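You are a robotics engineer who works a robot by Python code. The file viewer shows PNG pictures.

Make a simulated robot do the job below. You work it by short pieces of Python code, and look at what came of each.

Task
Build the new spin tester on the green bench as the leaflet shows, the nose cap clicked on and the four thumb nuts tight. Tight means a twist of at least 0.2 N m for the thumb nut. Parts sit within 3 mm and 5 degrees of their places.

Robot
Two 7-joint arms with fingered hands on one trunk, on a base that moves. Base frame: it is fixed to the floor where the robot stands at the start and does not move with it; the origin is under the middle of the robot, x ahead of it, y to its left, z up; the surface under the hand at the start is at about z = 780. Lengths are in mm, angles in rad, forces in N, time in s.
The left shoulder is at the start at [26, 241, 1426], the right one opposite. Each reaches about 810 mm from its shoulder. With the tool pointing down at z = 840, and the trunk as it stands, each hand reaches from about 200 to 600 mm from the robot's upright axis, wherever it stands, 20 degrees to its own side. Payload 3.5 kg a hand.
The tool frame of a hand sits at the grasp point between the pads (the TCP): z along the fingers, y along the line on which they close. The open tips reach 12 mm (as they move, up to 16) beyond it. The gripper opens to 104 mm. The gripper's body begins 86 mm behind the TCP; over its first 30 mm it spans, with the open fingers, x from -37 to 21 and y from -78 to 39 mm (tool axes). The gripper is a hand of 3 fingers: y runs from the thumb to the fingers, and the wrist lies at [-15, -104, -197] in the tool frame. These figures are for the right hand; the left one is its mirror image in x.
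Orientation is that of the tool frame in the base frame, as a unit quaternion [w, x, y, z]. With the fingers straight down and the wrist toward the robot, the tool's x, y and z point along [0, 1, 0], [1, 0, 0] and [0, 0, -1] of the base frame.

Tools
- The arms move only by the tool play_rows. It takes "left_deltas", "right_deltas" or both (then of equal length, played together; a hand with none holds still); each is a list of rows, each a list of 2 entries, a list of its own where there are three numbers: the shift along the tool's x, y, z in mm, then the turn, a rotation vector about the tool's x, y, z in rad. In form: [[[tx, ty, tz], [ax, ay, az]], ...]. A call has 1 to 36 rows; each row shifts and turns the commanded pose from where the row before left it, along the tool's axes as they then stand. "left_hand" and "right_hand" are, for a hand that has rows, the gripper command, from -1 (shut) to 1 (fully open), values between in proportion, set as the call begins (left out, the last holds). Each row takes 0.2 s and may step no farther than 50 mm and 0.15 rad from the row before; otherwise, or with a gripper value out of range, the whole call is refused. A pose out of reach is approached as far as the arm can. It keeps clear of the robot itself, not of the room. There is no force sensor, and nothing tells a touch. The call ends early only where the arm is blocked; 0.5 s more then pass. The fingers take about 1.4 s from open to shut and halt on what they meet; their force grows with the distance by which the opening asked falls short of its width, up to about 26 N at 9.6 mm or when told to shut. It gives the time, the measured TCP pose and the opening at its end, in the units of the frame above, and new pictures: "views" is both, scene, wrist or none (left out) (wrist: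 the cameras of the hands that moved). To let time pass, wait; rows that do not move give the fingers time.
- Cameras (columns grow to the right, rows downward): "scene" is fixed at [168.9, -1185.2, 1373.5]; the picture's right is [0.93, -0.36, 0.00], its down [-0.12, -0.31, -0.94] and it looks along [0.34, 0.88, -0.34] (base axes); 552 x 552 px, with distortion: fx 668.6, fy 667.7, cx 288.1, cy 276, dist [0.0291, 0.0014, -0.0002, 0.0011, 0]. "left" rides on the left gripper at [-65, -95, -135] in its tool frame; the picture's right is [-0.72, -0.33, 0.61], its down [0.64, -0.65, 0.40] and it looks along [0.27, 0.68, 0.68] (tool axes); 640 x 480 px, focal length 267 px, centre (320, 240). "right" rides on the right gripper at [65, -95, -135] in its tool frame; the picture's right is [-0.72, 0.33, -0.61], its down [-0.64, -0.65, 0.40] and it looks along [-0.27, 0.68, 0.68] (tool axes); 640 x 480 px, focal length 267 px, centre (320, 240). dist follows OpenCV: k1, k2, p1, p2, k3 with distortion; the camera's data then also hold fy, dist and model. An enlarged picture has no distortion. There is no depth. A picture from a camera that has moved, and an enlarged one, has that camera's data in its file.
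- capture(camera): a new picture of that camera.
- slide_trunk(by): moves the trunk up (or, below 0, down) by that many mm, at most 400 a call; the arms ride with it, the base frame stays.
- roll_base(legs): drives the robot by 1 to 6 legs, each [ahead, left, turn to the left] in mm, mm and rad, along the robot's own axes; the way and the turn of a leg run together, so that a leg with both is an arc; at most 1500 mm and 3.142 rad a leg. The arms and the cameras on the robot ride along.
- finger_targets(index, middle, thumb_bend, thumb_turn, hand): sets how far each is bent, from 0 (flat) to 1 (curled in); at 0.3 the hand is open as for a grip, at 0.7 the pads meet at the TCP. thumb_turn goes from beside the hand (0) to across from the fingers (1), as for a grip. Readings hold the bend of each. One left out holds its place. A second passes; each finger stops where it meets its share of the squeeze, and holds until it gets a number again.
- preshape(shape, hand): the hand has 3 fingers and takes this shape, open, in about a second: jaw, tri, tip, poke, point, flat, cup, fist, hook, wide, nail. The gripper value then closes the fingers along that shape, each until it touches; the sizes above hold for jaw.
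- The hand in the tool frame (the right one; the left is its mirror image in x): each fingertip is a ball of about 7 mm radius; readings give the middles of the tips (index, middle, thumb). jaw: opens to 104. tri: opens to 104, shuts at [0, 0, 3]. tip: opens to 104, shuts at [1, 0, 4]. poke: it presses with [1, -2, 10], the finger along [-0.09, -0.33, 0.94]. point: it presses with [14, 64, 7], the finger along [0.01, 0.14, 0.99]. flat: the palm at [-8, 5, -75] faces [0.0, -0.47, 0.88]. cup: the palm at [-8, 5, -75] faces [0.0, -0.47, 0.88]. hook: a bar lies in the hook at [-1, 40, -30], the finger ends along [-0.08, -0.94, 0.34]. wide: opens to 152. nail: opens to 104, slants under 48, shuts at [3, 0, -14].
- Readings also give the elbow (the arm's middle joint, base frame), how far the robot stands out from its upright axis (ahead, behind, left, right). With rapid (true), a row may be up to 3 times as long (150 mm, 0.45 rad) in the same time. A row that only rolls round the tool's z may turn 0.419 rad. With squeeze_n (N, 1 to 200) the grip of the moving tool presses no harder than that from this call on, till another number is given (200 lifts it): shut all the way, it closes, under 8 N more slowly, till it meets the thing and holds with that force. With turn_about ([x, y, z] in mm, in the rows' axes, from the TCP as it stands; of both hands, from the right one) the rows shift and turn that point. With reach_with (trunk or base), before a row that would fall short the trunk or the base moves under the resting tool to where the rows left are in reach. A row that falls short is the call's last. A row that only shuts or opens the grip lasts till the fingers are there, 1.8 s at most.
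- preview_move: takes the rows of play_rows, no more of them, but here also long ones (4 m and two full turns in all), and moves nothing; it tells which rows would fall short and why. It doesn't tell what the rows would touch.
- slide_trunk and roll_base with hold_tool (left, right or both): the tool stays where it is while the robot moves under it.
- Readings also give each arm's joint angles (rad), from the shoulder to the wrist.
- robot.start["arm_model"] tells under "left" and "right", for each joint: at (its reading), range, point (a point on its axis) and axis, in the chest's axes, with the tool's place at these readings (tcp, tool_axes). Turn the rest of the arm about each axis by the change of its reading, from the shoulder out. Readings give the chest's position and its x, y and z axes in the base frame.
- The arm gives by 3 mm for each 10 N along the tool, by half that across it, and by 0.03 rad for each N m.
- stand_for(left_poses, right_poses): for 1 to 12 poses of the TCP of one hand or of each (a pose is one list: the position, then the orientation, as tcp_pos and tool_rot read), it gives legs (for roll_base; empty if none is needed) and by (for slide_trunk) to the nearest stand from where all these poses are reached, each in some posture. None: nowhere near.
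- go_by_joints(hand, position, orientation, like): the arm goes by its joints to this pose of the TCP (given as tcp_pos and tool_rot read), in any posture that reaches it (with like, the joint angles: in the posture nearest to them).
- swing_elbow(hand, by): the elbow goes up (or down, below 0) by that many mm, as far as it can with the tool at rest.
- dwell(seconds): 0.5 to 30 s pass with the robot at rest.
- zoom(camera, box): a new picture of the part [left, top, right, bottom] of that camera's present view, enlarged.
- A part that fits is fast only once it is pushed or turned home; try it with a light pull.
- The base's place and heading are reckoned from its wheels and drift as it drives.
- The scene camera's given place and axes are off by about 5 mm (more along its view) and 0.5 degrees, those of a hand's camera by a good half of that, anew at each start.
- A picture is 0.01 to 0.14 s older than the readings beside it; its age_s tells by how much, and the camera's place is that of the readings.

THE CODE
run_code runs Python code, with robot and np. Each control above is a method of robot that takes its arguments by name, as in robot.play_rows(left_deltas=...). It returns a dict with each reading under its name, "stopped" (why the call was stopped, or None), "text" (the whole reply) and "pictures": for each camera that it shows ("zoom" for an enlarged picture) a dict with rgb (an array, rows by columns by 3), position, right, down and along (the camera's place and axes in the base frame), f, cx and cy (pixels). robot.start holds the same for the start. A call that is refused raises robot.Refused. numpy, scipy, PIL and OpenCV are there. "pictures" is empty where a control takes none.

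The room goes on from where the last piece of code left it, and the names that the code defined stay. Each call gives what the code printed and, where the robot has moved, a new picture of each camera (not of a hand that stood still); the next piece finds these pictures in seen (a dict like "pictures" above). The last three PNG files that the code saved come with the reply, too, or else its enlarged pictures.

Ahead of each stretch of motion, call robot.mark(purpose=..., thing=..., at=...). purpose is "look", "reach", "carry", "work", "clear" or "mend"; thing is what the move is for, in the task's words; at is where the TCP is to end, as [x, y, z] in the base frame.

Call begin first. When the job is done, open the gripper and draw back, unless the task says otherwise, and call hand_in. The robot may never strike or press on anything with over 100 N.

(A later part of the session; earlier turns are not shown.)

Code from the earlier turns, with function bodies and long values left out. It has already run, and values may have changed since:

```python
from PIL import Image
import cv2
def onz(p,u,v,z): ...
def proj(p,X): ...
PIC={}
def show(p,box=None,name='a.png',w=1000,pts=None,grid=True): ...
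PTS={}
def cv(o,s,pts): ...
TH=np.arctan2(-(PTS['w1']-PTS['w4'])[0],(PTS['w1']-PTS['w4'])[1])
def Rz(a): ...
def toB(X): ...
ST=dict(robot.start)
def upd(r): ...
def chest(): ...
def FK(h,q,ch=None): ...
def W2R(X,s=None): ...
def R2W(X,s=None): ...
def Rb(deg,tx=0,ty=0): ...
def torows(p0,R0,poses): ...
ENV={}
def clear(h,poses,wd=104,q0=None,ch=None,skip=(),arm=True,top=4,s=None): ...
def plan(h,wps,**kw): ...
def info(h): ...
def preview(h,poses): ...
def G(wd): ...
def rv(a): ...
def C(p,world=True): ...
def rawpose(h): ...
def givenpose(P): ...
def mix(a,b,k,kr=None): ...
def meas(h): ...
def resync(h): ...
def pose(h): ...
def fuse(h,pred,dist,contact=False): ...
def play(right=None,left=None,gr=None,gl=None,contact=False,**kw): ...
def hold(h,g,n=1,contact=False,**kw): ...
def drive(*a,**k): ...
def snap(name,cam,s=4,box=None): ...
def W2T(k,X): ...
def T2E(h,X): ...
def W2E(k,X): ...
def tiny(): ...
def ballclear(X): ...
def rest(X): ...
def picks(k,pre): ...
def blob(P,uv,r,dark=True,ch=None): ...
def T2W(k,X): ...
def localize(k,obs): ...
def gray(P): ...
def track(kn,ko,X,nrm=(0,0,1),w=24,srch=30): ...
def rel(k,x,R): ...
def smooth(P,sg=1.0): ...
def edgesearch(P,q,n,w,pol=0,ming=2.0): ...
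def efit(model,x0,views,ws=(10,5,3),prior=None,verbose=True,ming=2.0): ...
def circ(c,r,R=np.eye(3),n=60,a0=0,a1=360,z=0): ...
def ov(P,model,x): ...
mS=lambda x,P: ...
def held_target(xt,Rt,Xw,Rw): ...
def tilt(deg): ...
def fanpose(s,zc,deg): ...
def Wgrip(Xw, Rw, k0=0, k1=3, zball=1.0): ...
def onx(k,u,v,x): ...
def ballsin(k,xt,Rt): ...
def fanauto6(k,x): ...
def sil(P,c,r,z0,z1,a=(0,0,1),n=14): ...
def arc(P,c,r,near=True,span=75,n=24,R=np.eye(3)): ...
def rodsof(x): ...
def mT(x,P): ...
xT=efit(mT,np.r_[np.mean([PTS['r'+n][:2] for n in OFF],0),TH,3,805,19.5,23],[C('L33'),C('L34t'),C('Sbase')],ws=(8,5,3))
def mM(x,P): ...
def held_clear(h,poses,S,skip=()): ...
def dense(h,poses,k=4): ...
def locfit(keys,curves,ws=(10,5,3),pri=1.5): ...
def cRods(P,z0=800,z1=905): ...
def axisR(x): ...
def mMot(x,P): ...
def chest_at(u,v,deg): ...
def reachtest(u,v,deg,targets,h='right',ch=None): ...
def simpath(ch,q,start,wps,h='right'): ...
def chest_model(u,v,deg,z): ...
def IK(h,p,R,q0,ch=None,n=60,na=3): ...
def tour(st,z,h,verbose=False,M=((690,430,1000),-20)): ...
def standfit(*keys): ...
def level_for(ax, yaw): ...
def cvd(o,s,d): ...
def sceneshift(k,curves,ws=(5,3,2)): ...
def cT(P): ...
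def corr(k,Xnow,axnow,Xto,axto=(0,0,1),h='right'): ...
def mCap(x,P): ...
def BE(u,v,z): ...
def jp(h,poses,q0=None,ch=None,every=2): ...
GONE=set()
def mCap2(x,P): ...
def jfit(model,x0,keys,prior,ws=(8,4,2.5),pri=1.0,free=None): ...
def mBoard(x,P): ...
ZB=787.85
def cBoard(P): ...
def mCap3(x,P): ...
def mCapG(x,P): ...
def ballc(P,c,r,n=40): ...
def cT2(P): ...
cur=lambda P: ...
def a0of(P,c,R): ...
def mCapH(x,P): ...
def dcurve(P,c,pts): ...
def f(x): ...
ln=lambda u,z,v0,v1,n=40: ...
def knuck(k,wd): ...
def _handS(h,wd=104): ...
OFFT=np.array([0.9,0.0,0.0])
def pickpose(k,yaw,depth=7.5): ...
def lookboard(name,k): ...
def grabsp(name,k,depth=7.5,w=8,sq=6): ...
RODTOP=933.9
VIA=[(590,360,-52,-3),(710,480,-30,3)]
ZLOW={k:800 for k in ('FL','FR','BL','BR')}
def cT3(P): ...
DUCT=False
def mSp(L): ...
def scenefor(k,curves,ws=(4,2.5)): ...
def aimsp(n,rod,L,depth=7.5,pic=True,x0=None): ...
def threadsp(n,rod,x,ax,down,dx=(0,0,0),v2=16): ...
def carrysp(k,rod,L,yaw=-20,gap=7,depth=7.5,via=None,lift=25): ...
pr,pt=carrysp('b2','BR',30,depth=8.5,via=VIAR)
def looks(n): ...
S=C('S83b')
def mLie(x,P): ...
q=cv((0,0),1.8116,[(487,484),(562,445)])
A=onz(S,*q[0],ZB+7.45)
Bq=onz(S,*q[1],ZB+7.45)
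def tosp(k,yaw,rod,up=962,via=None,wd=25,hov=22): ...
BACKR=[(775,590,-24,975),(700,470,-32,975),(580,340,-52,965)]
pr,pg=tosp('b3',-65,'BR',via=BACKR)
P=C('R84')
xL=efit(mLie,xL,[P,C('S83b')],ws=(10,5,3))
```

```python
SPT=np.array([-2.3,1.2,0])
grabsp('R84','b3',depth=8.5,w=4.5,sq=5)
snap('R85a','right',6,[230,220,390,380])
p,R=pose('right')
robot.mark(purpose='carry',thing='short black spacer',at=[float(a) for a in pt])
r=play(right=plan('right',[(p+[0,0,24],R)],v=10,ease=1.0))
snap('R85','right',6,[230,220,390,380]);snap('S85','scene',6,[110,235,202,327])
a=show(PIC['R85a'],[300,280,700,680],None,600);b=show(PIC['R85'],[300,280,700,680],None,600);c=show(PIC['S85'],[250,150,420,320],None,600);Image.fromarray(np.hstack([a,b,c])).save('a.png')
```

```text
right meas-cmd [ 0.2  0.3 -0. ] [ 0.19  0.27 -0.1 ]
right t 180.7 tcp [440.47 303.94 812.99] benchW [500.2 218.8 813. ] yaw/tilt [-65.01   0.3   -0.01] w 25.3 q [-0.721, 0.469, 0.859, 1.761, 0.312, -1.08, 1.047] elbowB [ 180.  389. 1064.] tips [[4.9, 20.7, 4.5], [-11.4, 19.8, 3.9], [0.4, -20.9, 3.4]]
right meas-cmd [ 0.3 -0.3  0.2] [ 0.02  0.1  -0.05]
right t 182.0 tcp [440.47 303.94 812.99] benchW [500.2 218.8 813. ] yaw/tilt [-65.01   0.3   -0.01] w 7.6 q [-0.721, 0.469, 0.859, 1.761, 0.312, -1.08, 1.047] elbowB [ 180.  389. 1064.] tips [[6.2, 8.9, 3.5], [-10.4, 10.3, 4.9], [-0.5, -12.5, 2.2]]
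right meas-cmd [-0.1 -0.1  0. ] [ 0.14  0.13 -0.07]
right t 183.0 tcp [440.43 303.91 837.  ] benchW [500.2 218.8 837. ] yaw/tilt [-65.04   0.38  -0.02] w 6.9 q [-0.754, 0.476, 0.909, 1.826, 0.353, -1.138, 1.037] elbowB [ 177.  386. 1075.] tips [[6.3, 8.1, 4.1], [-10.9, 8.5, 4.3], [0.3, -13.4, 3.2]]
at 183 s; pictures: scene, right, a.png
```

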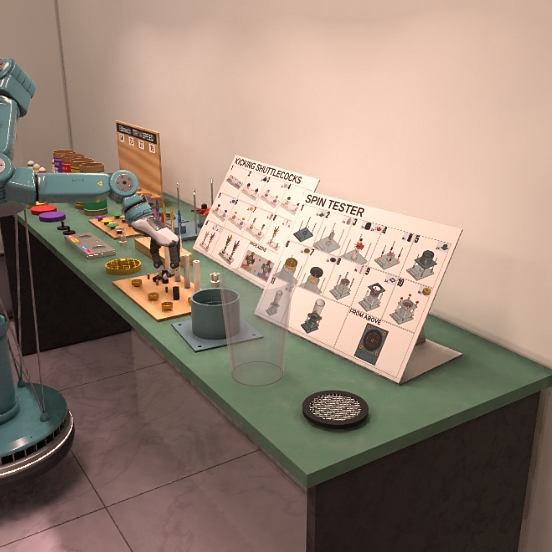

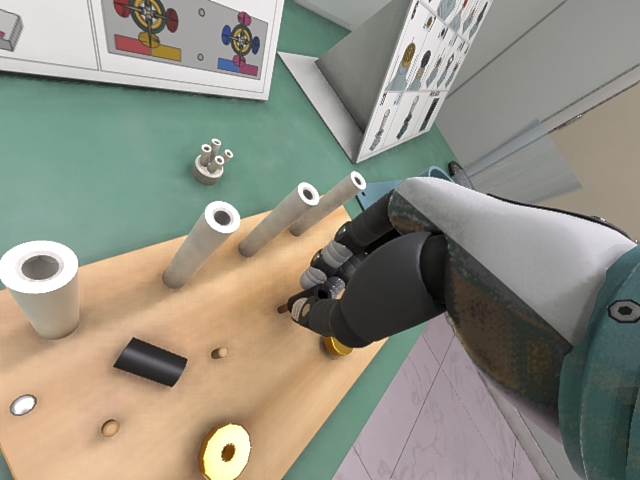

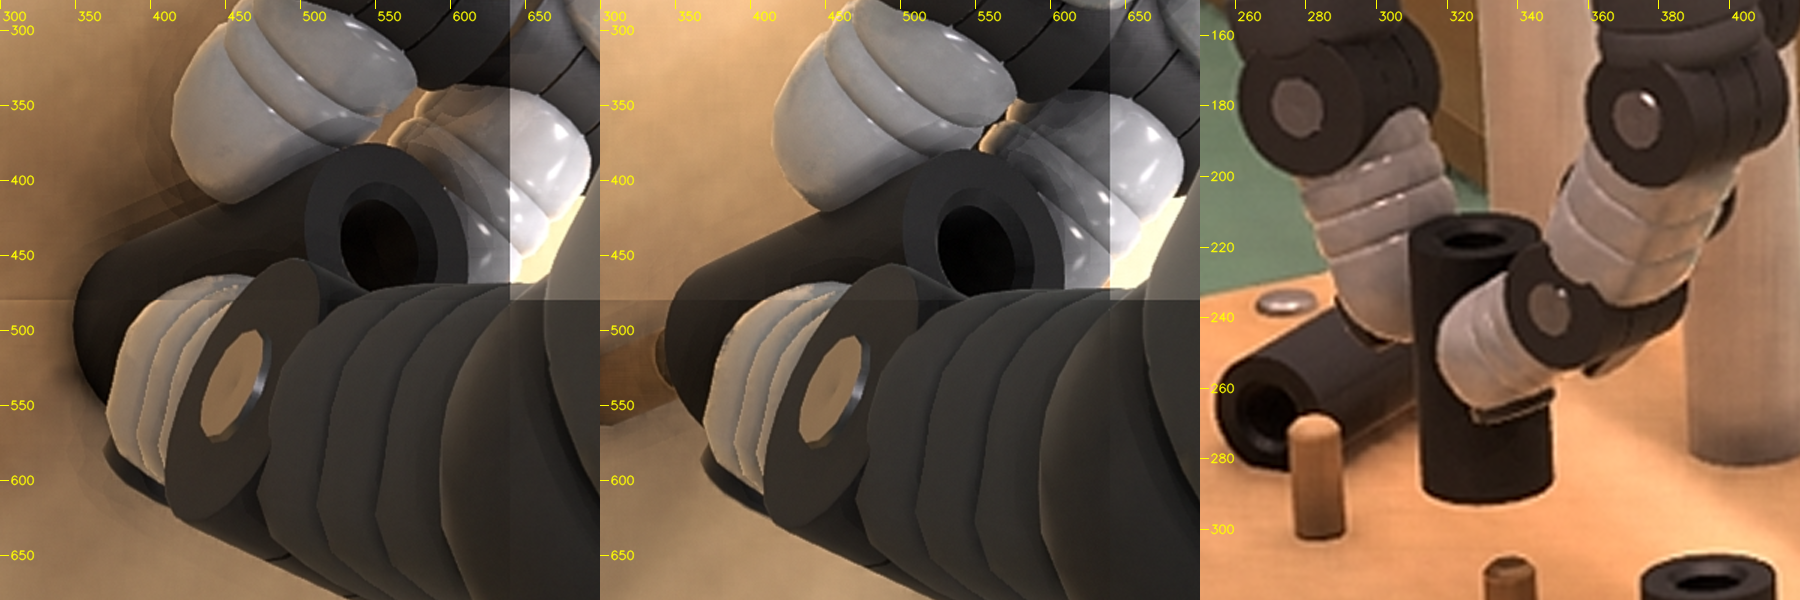

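```python
def carrysp(k,rod,L,yaw=-20,gap=7,depth=8.5,via=None,lift=0,off=(-2.3,-0.5)):
    GONE.add(k);ENV.pop(k,None);ENV['peg'+k]=('c',toB(PTS[k])[:2],3,787,802)
    p,R=pose('right');Rt=Rb(yaw);bt=np.r_[off,4.5-depth+L]
    pt=W2R(np.r_[rodsof(xT)[rod][:2],RODTOP+gap])+OFFT-Rt@bt
    zc=958+bt[2];via=via or VIA
    wp=([(p+[0,0,lift],R,14)] if lift else [])+[(np.r_[p[:2],max(p[2]+lift+30,884+bt[2])],R)]+[(np.r_[BE(u,v,0)[:2],zc+dz],Rb(y)) for u,v,y,dz in via]+[(pt+[-3,-3,20],Rt,38),(pt,Rt,12)]
    pr=plan('right',wp,v=42);d=dense('right',pr)
    clear('right',d[8:],12,arm=False);held_clear('right',d[12:-12],[np.r_[bt-[0,0,z],7.5] for z in np.arange(5,L,10)]);print(len(pr))
    r=robot.preview_move(right_deltas=torows(*pose('right'),pr+[(pt-[0,0,z],Rt) for z in (30,60,95)])[:36]);print(r['text'].split('\n')[0][:300]);assert 'every row is in reach' in r['text']
    return pr,pt
VIAR=[(580,340,-52,-5),(700,470,-32,3),(775,585,-24,3)]
pr,pt=carrysp('b3','BR',30,via=VIAR)
robot.mark(purpose='carry',thing='short black spacer',at=[float(a) for a in pt])
r=play(right=pr)
looks(86)
def aimsp(n,rod,L,bt=(-2.3,-.5,26),scene=True):
    locfit(['R%dw'%n,'R%d'%n],cT3);P=C('R%d'%n);rp=rodsof(xT)[rod];V=[P]
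    if scene:S=scenefor('S%d'%n,lambda P:sil(P,rp,2.95,max(ZLOW[rod],885),912,n=20)+sil(P,rp,2.9,918,931,n=12));V.append(S)
    else:S=C('S%d'%n)
    m=mSp(L);x0=np.r_[T2W('R%d'%n,bt),0,0]
    x=efit(m,x0,V,ws=(14,8,4,2.5),prior=[3,3,3,.08,.08])
    ax=axisR(x[3:5])[:,2];b=W2T('R%d'%n,x[:3]);tp=W2T('R%d'%n,x[:3]+ax*L);print('bottom - rod top',(x[:3]-np.r_[rp[:2],RODTOP]).round(2),'axis',ax.round(3),'in tool',b.round(2),'at tips',(tp+(b-tp)*(3.5-tp[2])/(b[2]-tp[2])).round(2))
    rc=lambda P:sil(P,rp,2.95,max(ZLOW[rod],885),932,n=24)+[circ(np.r_[rp[:2],RODTOP],1.9,n=12),arc(P,np.r_[rp[:2],RODTOP-18],3,n=12)]
    q=proj(P,x[:3]+ax*L*.45);w=150+L*1.8
    a=show(PIC['R%d'%n],[q[0]-w*1.15,q[1]-w*.85,q[0]+w*.85,q[1]+w*1.15],None,800,pts=[proj(P,c) for c in m(x,P)+rc(P)])
    q=proj(S,x[:3]+ax*(L-25)/2);w=(L+40)*.95;b=show(PIC['S%d'%n],[q[0]-w,q[1]-w,q[0]+w,q[1]+w],None,800,pts=[proj(S,c) for c in m(x,S)+rc(S)])
    Image.fromarray(np.hstack([cv2.resize(a,(800,800)),cv2.resize(b,(800,800))])).save('a.png')
    return x,ax
x,ax=aimsp(86,'BR',30,scene=False)
```

```text
right clear: [('wall', 9, 'finger', 75), ('rodBR', 24, 'finger', 75), ('w3', 28, 'finger', 0), ('feathers', 37, 'finger', 24)] 
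held clear [('feathers', (21, 22)), ('rodBR', (26, 59)), ('rodFR', (39, 48)), ('w2', (40, 4))]
21
every row is in reach
right meas-cmd [-1.4  0.9 -2.8] [-0.16  0.04 -0.25]
right t 187.8 tcp [751.91 778.55 964.74] benchW [900.6 621.2 964.7] yaw/tilt [-20.21   0.01  -0.13] w 6.9 q [-1.182, 2.548, 0.473, 1.11, 1.515, -0.651, 1.424] elbowB [ 581.  550. 1307.] tips [[6.3, 8.1, 4.1], [-11.5, 9.4, 2.5], [0.9, -13.0, 2.3]]
R86w nz [-0.03  0.98  1.62] [-0.15 -0.01 -0.02] inl 99 / 118
fit [743.12 799.37 941.26  -0.05   0.02] inliers 71 of 84 rms 0.21
bottom - rod top [-0.14  0.01  7.36] axis [0.02 0.05 1.  ] in tool [-3.45 -0.27 25.34] at tips [-2.47  0.08  3.5 ]
at 188 s; pictures: scene, right, a.png
```

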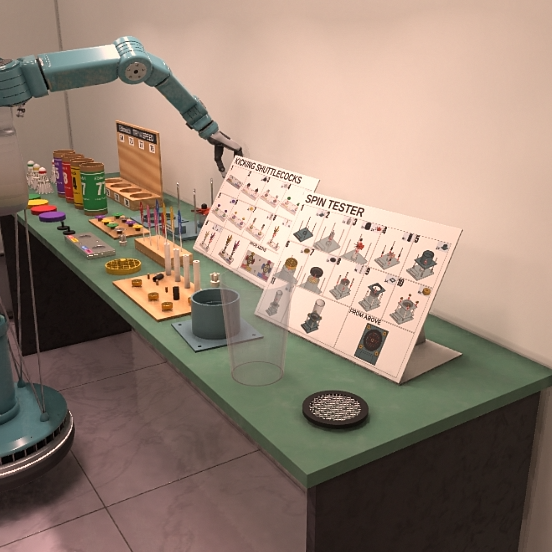

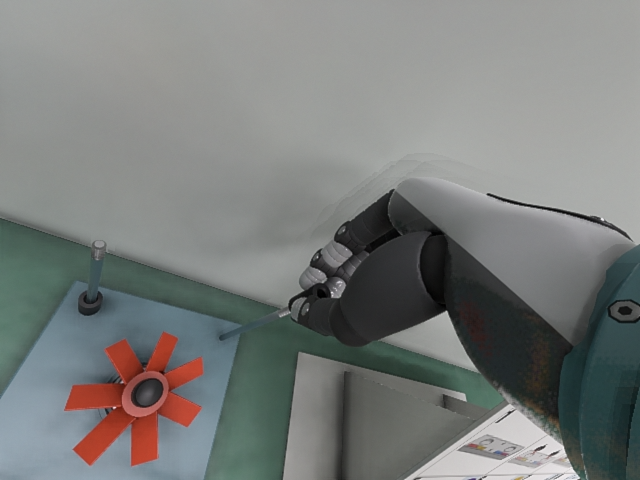

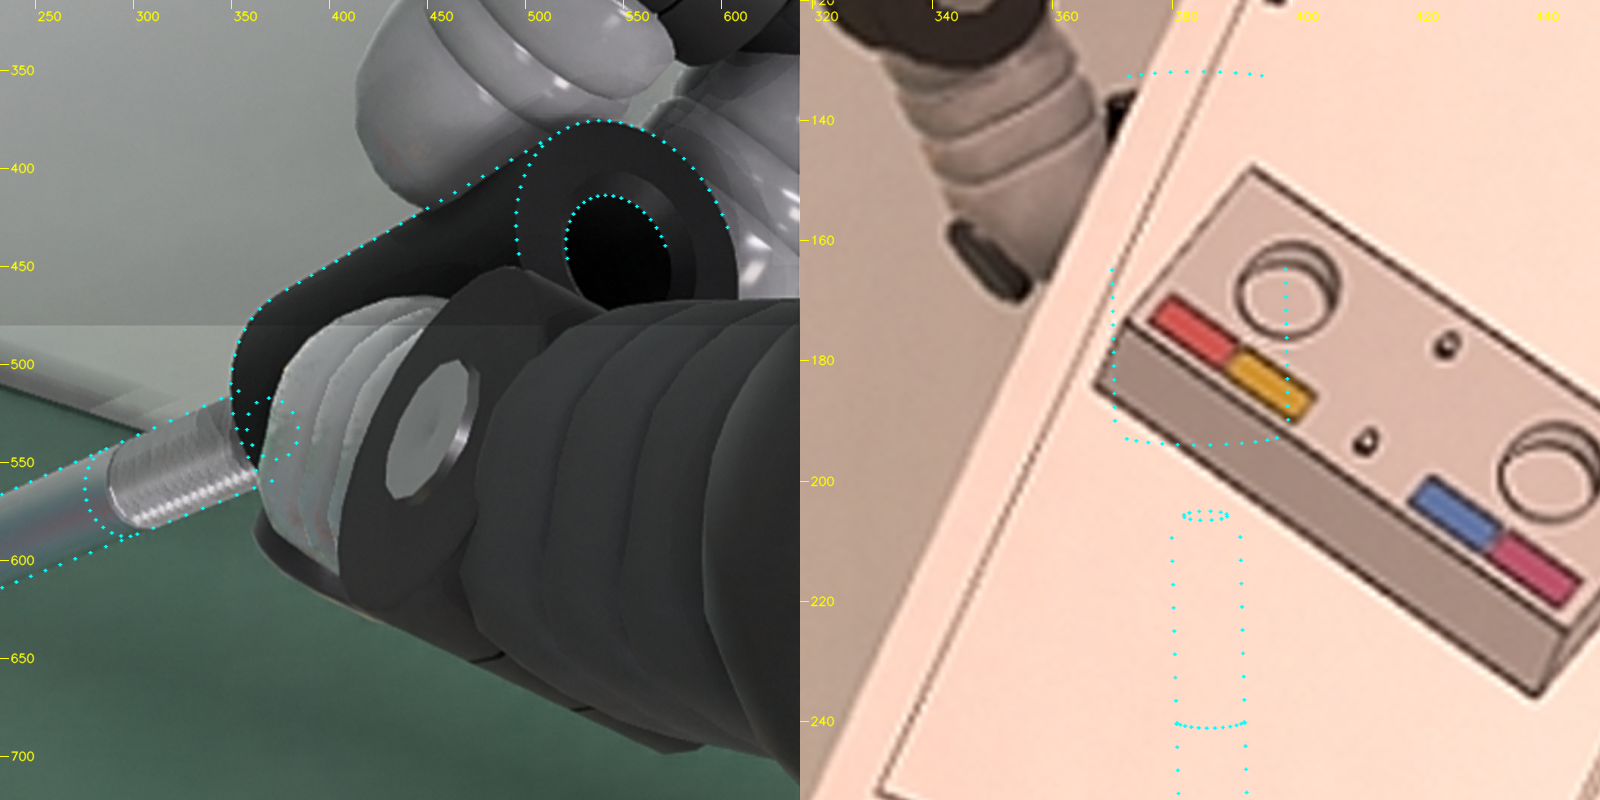

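```python
def TW(x,y,z): return np.r_[xT[:2],0]+Rz(xT[2])@np.array([x,y,0.])+[0,0,z]
def TL(a,b,n=20): return np.linspace(TW(*a),TW(*b),n)
def mTest(x,P,zl=None):
    xb,yl,yr,zt,ztop,rt=x;rd=rodsof(xT);out=[];zl=zl or {k:830 for k in rd}
    for k in rd:
        c=rd[k]
        out+=sil(P,c,2.97,zl[k],912,n=14)+[arc(P,np.r_[c[:2],zt],2.97,span=55,n=8),arc(P,np.r_[c[:2],ztop],rt,near=False,span=70,n=8)]
    out+=[TL((xb,-70,793),(xb,70,793),24)]
    cam=Rz(-xT[2])@(P['position']-np.r_[xT[:2],0])
    out+=[TL((-100,yl,793 if cam[1]<yl else 781),(70,yl,793 if cam[1]<yl else 781),24),TL((-100,yr,793 if cam[1]>yr else 781),(70,yr,793 if cam[1]>yr else 781),24)]
    return out
keys=['R60','R70w','R73w','R78w','R83w','R86w','R68w']
xM=jfit(mTest,[76,78,-78,917.1,933.9,2.0],keys,[3,3,3,2,2,.5],ws=(10,5,3),free=['R78w','R83w','R86w']);print(xM)
P=C('R86w');show(PIC['R86w'],[0,900,1400,1920],'a.png',1400,pts=[proj(P,c) for c in mTest(xM,P)])
P=C('R73w');show(PIC['R73w'],[0,500,1700,1920],'b.png',1400,pts=[proj(P,c) for c in mTest(xM,P)])
```

```text
R78w [0.04 0.2  0.28] [-0.06 -0.02  0.08]
R83w [-1.86 -0.32  0.22] [ 0.12 -0.61  0.08]
R86w [-1.61  0.57  1.28] [-0.07 -0.44  0.04]
inl 829 942
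[ 79.49  78.45 -79.58 918.33 934.21   1.97]
a.png origin 0 900 scale 1.0
b.png origin 0 500 scale 0.8235
at 188 s; pictures: a.png, b.png
```

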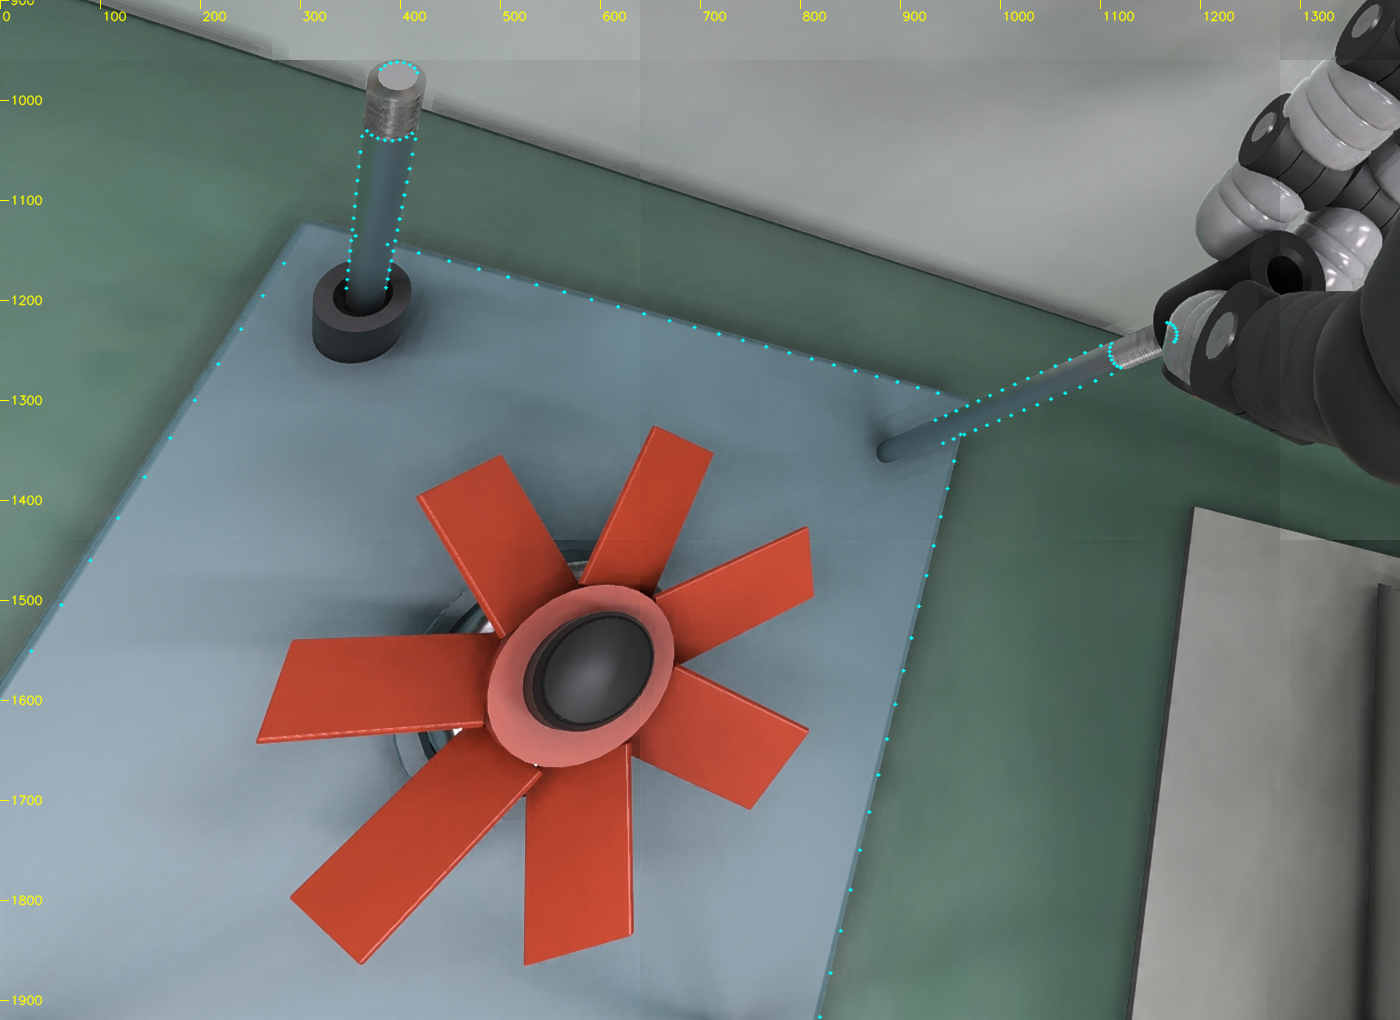

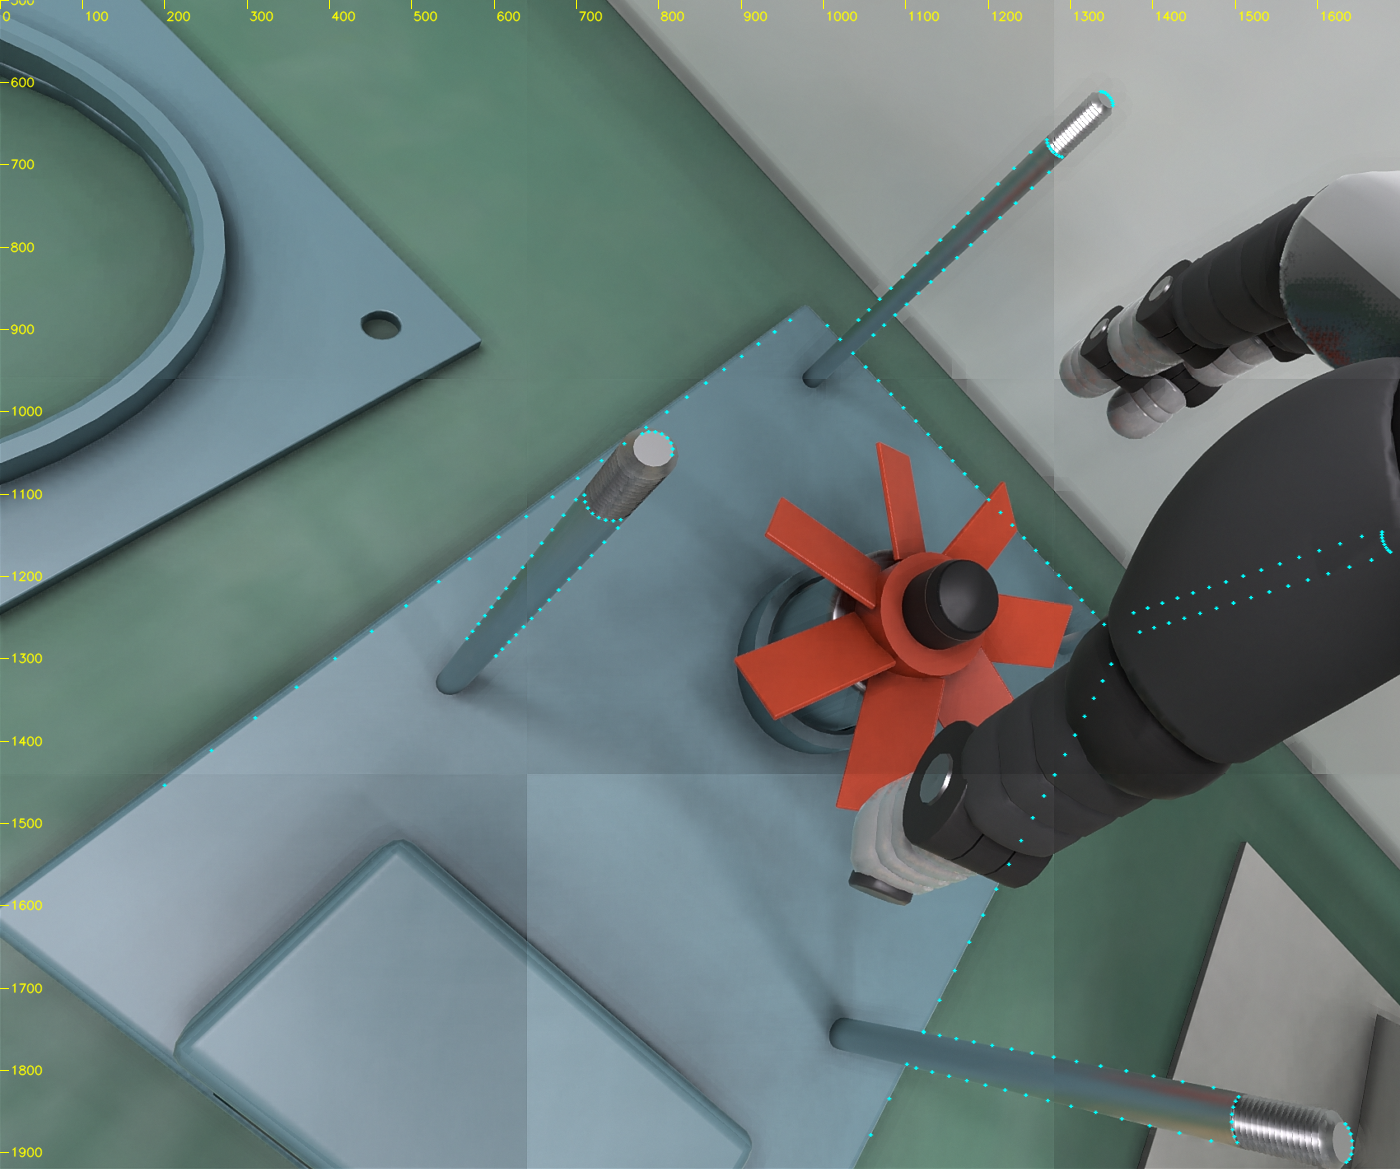

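```python
RODTOP=934.2
def cT3(P):
    rd=rodsof(xT);out=[]
    for k in rd:
        c=rd[k]
        if ZLOW[k]<905:out+=sil(P,c,2.97,ZLOW[k],914,n=16)
        if ZLOW[k]<917:out+=[arc(P,np.r_[c[:2],918.3],2.97,span=55,n=8)]
        out+=[arc(P,np.r_[c[:2],RODTOP],1.97,near=False,span=70,n=8)]
        if ZLOW[k]<=800:out+=[arc(P,np.r_[c[:2],793.8],3,span=60,n=10)]
    cam=Rz(-xT[2])@(P['position']-np.r_[xT[:2],0])
    if not DUCT:
        out+=[TL((79.5,-70,793),(79.5,70,793),24)]
        if cam[1]<60:out+=[TL((-100,79.5,793),(70,79.5,793),24)]
        if cam[1]>-60:out+=[TL((-100,-79.5,793),(70,-79.5,793),24)]
    return [c for c in out if (((c-P['position'])@P['along'])>15).all()]
x,ax=aimsp(86,'BR',30,scene=False)
```

```text
R86w nz [0.03 0.76 1.15] [-0.14  0.02  0.08] inl 143 / 157
fit [743.23 799.31 940.73  -0.05   0.02] inliers 70 of 84 rms 0.21
bottom - rod top [-0.03 -0.05  6.53] axis [0.02 0.05 1.  ] in tool [-3.45 -0.27 25.34] at tips [-2.47  0.09  3.5 ]
at 188 s; pictures: a.png
```

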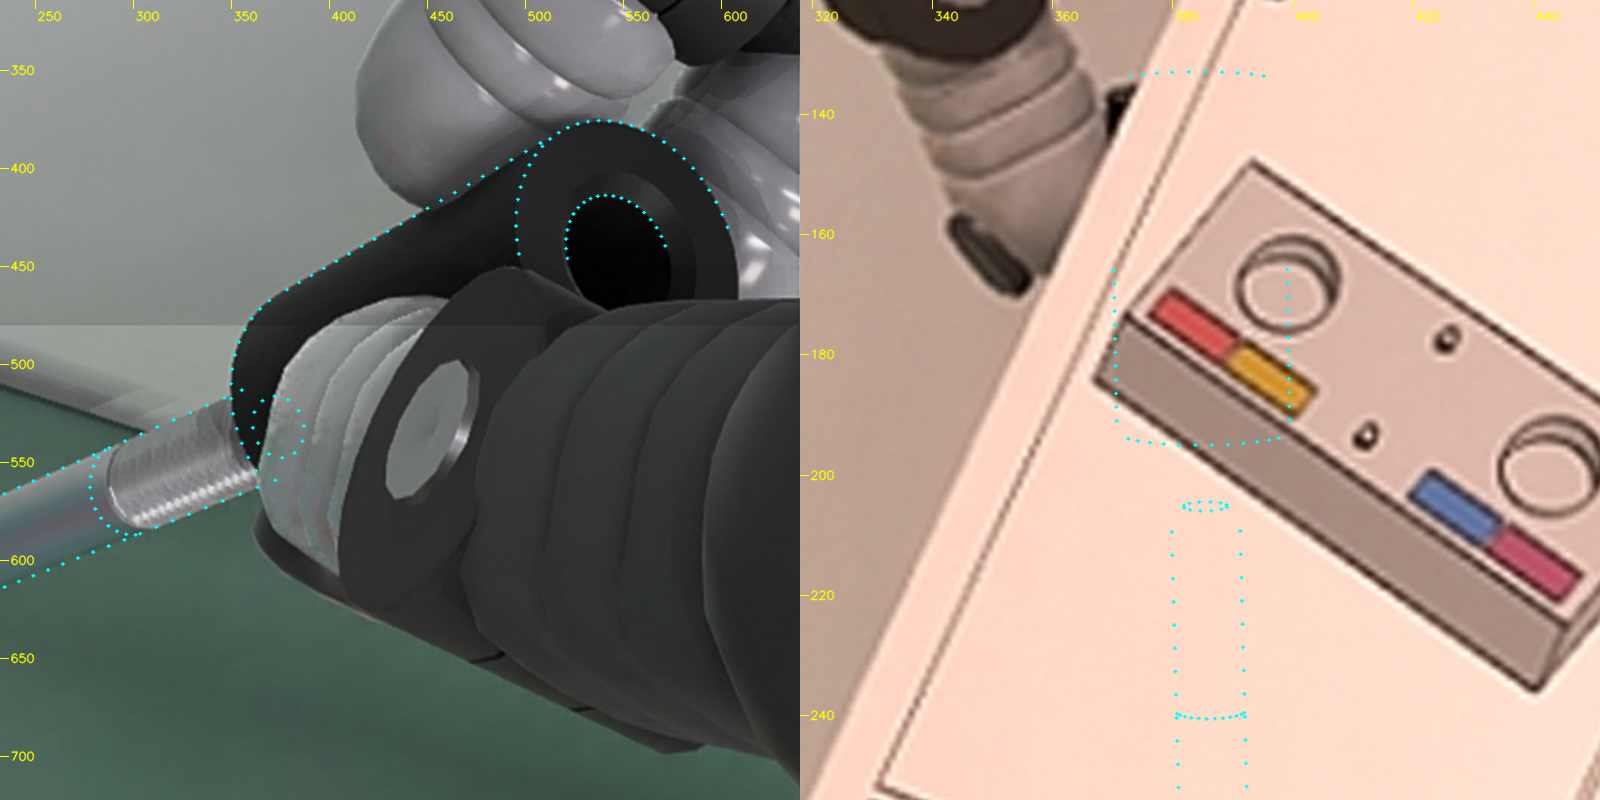

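```python
pr=threadsp(86,'BR',x,ax,12,dx=(0.15,-.25,0),v2=5)
preview('right',pr)
r=play(right=pr)
snap('R87','right',6,[230,220,390,380])
a=show(PIC['R86'],[230,300,650,720],None,700);b=show(PIC['R87'],[230,300,650,720],None,700);Image.fromarray(np.hstack([a,b])).save('a.png')
```

```text
every row is in reach
right meas-cmd [-0.7  0.2  2. ] [-0.14  0.13  0.23]
right t 189.3 tcp [750.87 777.77 949.83] benchW [899.4 620.6 949.8] yaw/tilt [-20.11  -0.89   2.64] w 6.9 q [-1.18, 2.55, 0.403, 1.15, 1.463, -0.55, 1.545] elbowB [ 580.  547. 1310.] tips [[6.3, 8.1, 4.1], [-11.5, 9.4, 2.5], [0.9, -13.0, 2.3]]
at 189 s; pictures: scene, right, a.png
```

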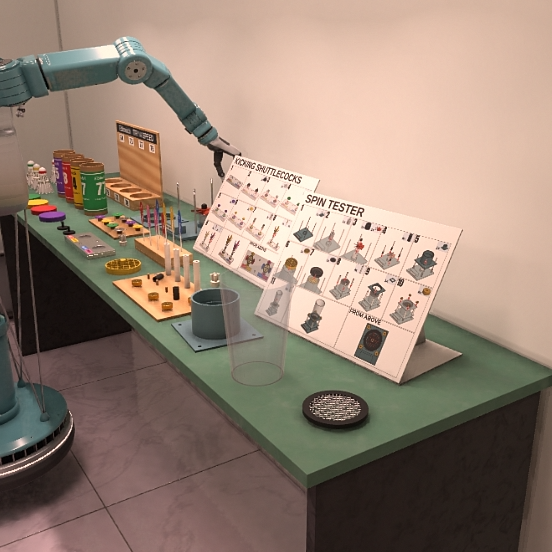

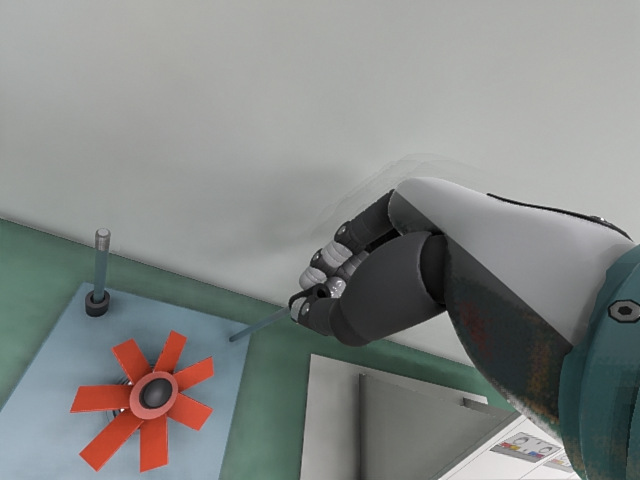

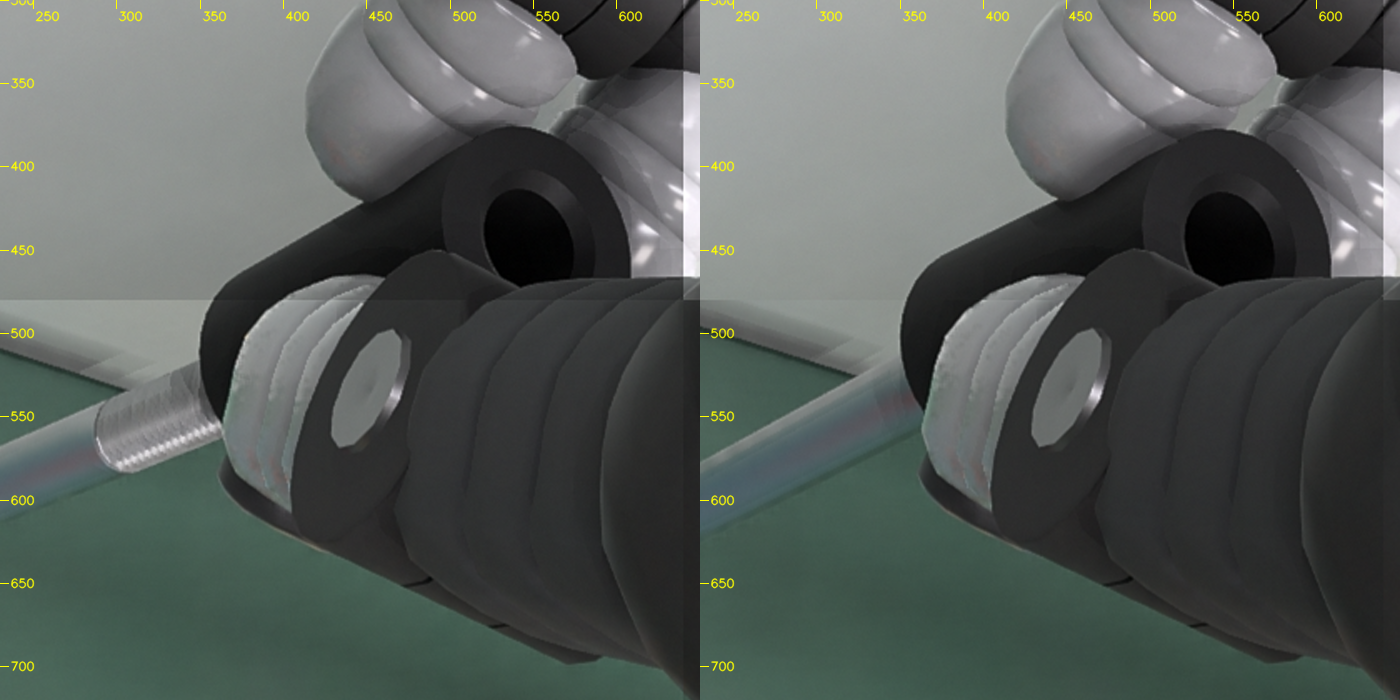

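```python
p,R=pose('right');pe=np.r_[p[:2]+[.3,0],862]
robot.mark(purpose='carry',thing='short black spacer',at=[float(a) for a in pe])
pr=plan('right',[(pe,R)],v=20,ease=1.5);clear('right',pr,22,skip=('rodBR',));preview('right',pr);Q=jp('right',pr);print(Q.round(2))
```

```text
right clear: [('wall', 10, 'finger', 5), ('fan', 17, 'finger', 5), ('cap', 43, 'finger', 5), ('rodFR', 44, 'palm', 5)] ('ikerr 75.7', 'q', [-1.13, 2.38, 0.34, 1.44, 0.85, -0.44, 2.08], 'elbow', [564.0, 494.0, 1309.0])
right hand would fall short: row 1, 2, 3, 4, 5, 6 (row 1: joint 1, 2 at its end (1 is at the shoulder); short by 8.0 mm and 0.0 rad; another posture of the arm reaches the last pose; with reach_with the robot looks for a place from which the rows are in reach)
err 100.6 margin [-0.03  0.02  2.16  1.08  1.4   1.46  0.92] maxstep [0.05 0.04 0.03 0.11 0.15 0.03 0.15] travel 1.8
[[-1.18  2.55  0.4   1.15  1.46 -0.55  1.54]
 [-1.13  2.51  0.38  1.26  1.31 -0.52  1.69]
 [-1.13  2.46  0.38  1.31  1.18 -0.5   1.8 ]
 [-1.13  2.43  0.37  1.36  1.06 -0.48  1.9 ]
 [-1.13  2.41  0.36  1.4   0.96 -0.46  1.99]
 [-1.13  2.39  0.34  1.42  0.88 -0.44  2.06]
 [-1.13  2.38  0.34  1.44  0.85 -0.44  2.08]]
at 189 s; pictures: scene
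```

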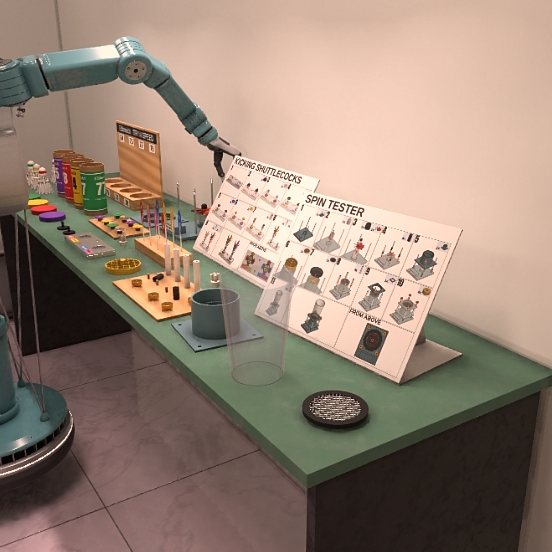

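```python
print(ST['chest position'],ST['chest axes'][0],toB(R2W(pose('left')[0])))
```

```text
[3.6, 823.8, 1259.0] [0.8316, 0.5482, -0.0889] [ 415.65 1243.78 1114.7 ]
at 189 s; pictures: none, as the robot has not moved
```

```python
c0,Rc0=chest();q=np.array(ST['right_joint angles']);p,R=pose('right')
p0=FK('right',q)[0]
hd=np.arctan2(Rc0[1,0],Rc0[0,0])
for d in (20,40,60,86):
    ch=(c0+[np.cos(hd)*d*.2,np.sin(hd)*d*.2,-d],Rc0@rv(np.array([0,np.radians(7.7*d/249),0])))
    q,e1,e2=IK('right',p0-[0,0,d],R,q,ch);print(d,q.round(2),round(e1,1))
```

```text
20 [-1.13  2.47  0.45  1.26  1.3  -0.58  1.64] 8.9
40 [-1.13  2.53  0.39  1.21  1.4  -0.55  1.61] 0.0
60 [-1.13  2.49  0.46  1.23  1.33 -0.6   1.62] 0.1
86 [-1.11  2.46  0.49  1.27  1.28 -0.62  1.63] 0.0
at 189 s; pictures: none, as the robot has not moved
```

```python
p,R=pose('right')
r=upd(robot.slide_trunk(by=-86));print(r.get('stopped'),r['text'].split('\n')[0][:200]);resync('left');resync('right');info('right');print(pose('right')[0]-p,ST['chest position'])
snap('R88w','right',4);locfit(['R88w'],cT3);P=C('R88w');print(W2T('R88w',np.r_[rodsof(xT)['BR'][:2],pose('right')[0][2]-3.5]))
show(PIC['R88w'],[0,700,1700,1920],'a.png',1100,pts=[proj(P,c) for c in cT3(P)])
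```

```text
None clock: 190.1
right t 190.1 tcp [750.22 777.86 950.69] benchW [898.8 620.9 950.7] yaw/tilt [-19.99  -0.82   2.54] w 7.8 q [-1.18, 2.55, 0.403, 1.15, 1.463, -0.55, 1.545] elbowB [ 580.  547. 1310.] tips [[6.3, 8.1, 4.1], [-11.4, 8.9, 4.2], [0.1, -13.1, 3.0]]
[-0.65  0.09  0.86] [3.6, 823.8, 1259.0]
R88w nz [-0.63  0.22  0.  ] [-0.07  0.02  0.12] inl 116 / 125
[-2.41  1.84  3.49]
a.png origin 0 700 scale 0.6471
at 190 s; pictures: scene, a.png
```

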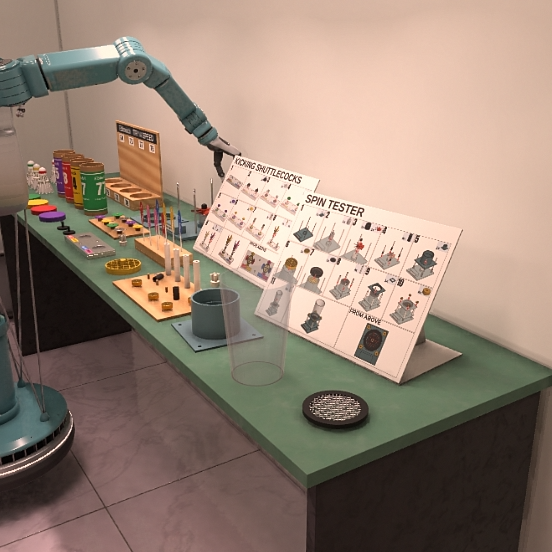

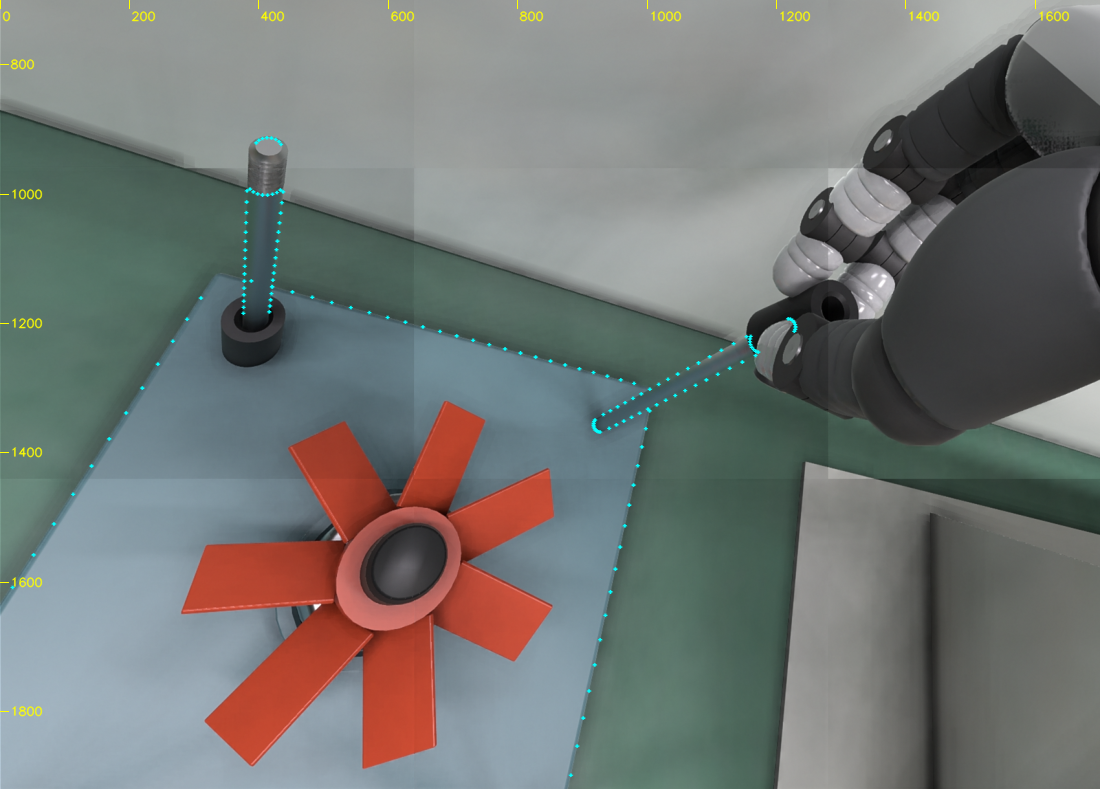

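```python
print(r['text'][:700]); print('...',r['text'][-500:])
p,R=pose('right')
for yawd in (0,8,16,25):
    R2=Rz(np.radians(yawd))@R;ax_=p+R@[-2.4,0,0]
    pe=ax_-R2@[-2.4,0,0]-[0,0,86]
    pr=plan('right',[(pe,R2)],v=20,ease=1.5);print(yawd,end=' ');preview('right',pr)
```

```text
clock: 190.1
left_tcp_pos: [152.4, 1290.1, 1114.5]
left_tool_rot: [0.001, 0.446, 0.895, 0.0]
left_width: 58.1
left_shape: jaw
left_bend: [0.48, 0.48, 0.48, 1.0]
left_fingertips: [[-5.3, 36.1, 3.9], [11.2, 35.7, 4.7], [-0.4, -37.4, 3.2]]
left_joint angles: [0.82, 1.157, -0.37, 2.374, 1.066, -1.712, 0.918]
left_elbow: [-171.6, 1325.1, 1178.9]
right_tcp_pos: [750.4, 778.6, 951.3]
right_tool_rot: [-0.009, 0.751, 0.66, 0.021]
right_width: 7.8
right_shape: jaw
right_bend: [0.69, 0.68, 0.66, 1.0]
right_fingertips: [[6.3, 8.1, 4.1], [-11.4, 8.9, 4.2], [0.1, -13.1, 3.0]]
right_joint angles: [-1.18, 2.55, 0.403, 1.15, 1.463, -0.55, 1.545]
right_elbow: [452.4, 641.1, 1309.9]
right hand out of reach, ap
... right_fingertips: [[6.3, 8.1, 4.1], [-11.4, 8.9, 4.2], [0.1, -13.1, 3.0]]
right_joint angles: [-1.18, 2.55, 0.403, 1.15, 1.463, -0.55, 1.545]
right_elbow: [452.4, 641.1, 1309.9]
right hand out of reach, approached as far as the arm can: row 1
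trunk travel left (down, up): [-350.0, 404.0]
robot x, y, heading: [-24.2, 805.7, 0.58]
stands out: [669.0, 240.0, 588.0, 498.0]
chest position: [3.6, 823.8, 1259.0]
chest axes: [[0.8316, 0.5482, -0.0888], [-0.5504, 0.8349, 0.0001], [0.0742, 0.0489, 0.996]]
0 right hand would fall short: row 1, 2, 3, 4, 5, 6 (row 1: joint 1, 2 at its end (1 is at the shoulder); short by 5.0 mm and 0.0 rad; another posture of the arm reaches the last pose; with reach_with the robot looks for a place from which the rows are in reach)
8 right hand would fall short: row 1, 2, 3, 4, 5, 6 (row 1: joint 1, 2 at its end (1 is at the shoulder); short by 4.0 mm and 0.0 rad; another posture of the arm reaches the last pose; with reach_with the robot looks for a place from which the rows are in reach)
16 right hand would fall short: row 1, 2, 3, 4, 5, 6 (row 1: joint 1, 2 at its end (1 is at the shoulder); short by 4.0 mm and 0.017 rad; another posture of the arm reaches the last pose; with reach_with the robot looks for a place from which the rows are in reach)
25 right hand would fall short: row 2, 3, 4, 5, 6 (row 2: joint 1, 2 at its end (1 is at the shoulder); short by 19.0 mm and 0.087 rad; another posture of the arm reaches the last pose; with reach_with the robot looks for a place from which the rows are in reach)
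at 190 s; pictures: scene
```

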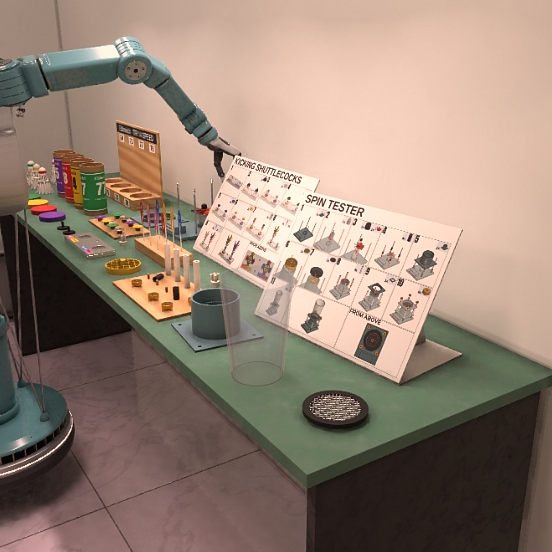

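```python
robot.mark(purpose='clear',thing='short black spacer',at=[float(a) for a in p+[0,0,20]])
r=hold('right',G(25.5),1)
snap('R89w','right',4);ZLOW['BR']=828;locfit(['R89w'],cT3);P=C('R89w')
rd=rodsof(xT)
show(PIC['R89w'],[0,900,1500,1700],'a.png',1200,pts=[proj(P,circ(np.r_[rd[k][:2],823.8],7.45,n=30)) for k in ('BL','BR')])
ENV['sBR']=('c',toB(rd['BR'])[:2],7.5,793,824)
pr,pg=tosp('b4',-65,'BR',up=968,via=BACKR);Q=jp('right',pr);print(Q[::2].round(2))
```

```text
right meas-cmd [-0.   0.1  0.2] [-0.03  0.04 -0.  ]
right t 191.5 tcp [750.22 777.89 950.78] benchW [898.8 620.9 950.8] yaw/tilt [-19.99  -0.8    2.52] w 24.0 q [-1.18, 2.55, 0.403, 1.15, 1.463, -0.55, 1.545] elbowB [ 580.  547. 1310.] tips [[6.0, 18.0, 4.5], [-10.3, 19.5, 4.1], [0.2, -21.3, 2.9]]
R89w nz [-0.75  0.08  0.03] [-0.02  0.01  0.12] inl 103 / 115
a.png origin 0 900 scale 0.8
right clear: [('b4', 10, 'finger', 87), ('wall', 10, 'finger', 1), ('rodBR', 16, 'finger', 0), ('feathers', 24, 'finger', 45), ('w4', 26, 'finger', 80), ('nutD', 30, 'finger', 87), ('nutB', 31, 'finger', 87)] 
right clear: [('nutD', 16, 'finger', 0), ('nutB', 17, 'finger', 0), ('table', 22, 'finger', 0), ('pegb3', 24, 'finger', 0)] 
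every row is in reach
22
err 11.2 margin [-0.03  0.02  0.53  0.27  1.4   0.91  0.38] maxstep [0.39 0.16 0.44 0.23 0.17 0.11 0.17] travel 11.5
[[-1.18  2.55  0.4   1.15  1.46 -0.55  1.54]
 [-1.11  2.48  0.46  1.27  1.35 -0.64  1.59]
 [-0.93  2.31  0.41  1.69  1.06 -0.84  1.88]
 [-0.74  2.1   0.28  1.95  0.92 -0.97  1.95]
 [-0.25  1.8  -0.12  2.08  0.81 -1.1   1.81]
 [ 0.17  1.96 -0.73  2.19  0.74 -0.98  2.03]
 [ 0.26  2.11 -1.04  2.24  0.63 -0.85  2.27]
 [ 0.33  2.14 -1.31  2.16  0.5  -0.71  2.4 ]
 [ 0.39  2.1  -1.53  1.97  0.38 -0.55  2.51]
 [ 0.51  2.02 -1.74  1.76  0.31 -0.43  2.58]
 [ 0.67  1.9  -1.9   1.66  0.25 -0.46  2.61]
 [ 0.81  1.85 -2.03  1.61  0.23 -0.47  2.61]]
at 192 s; pictures: scene, right, a.png
```

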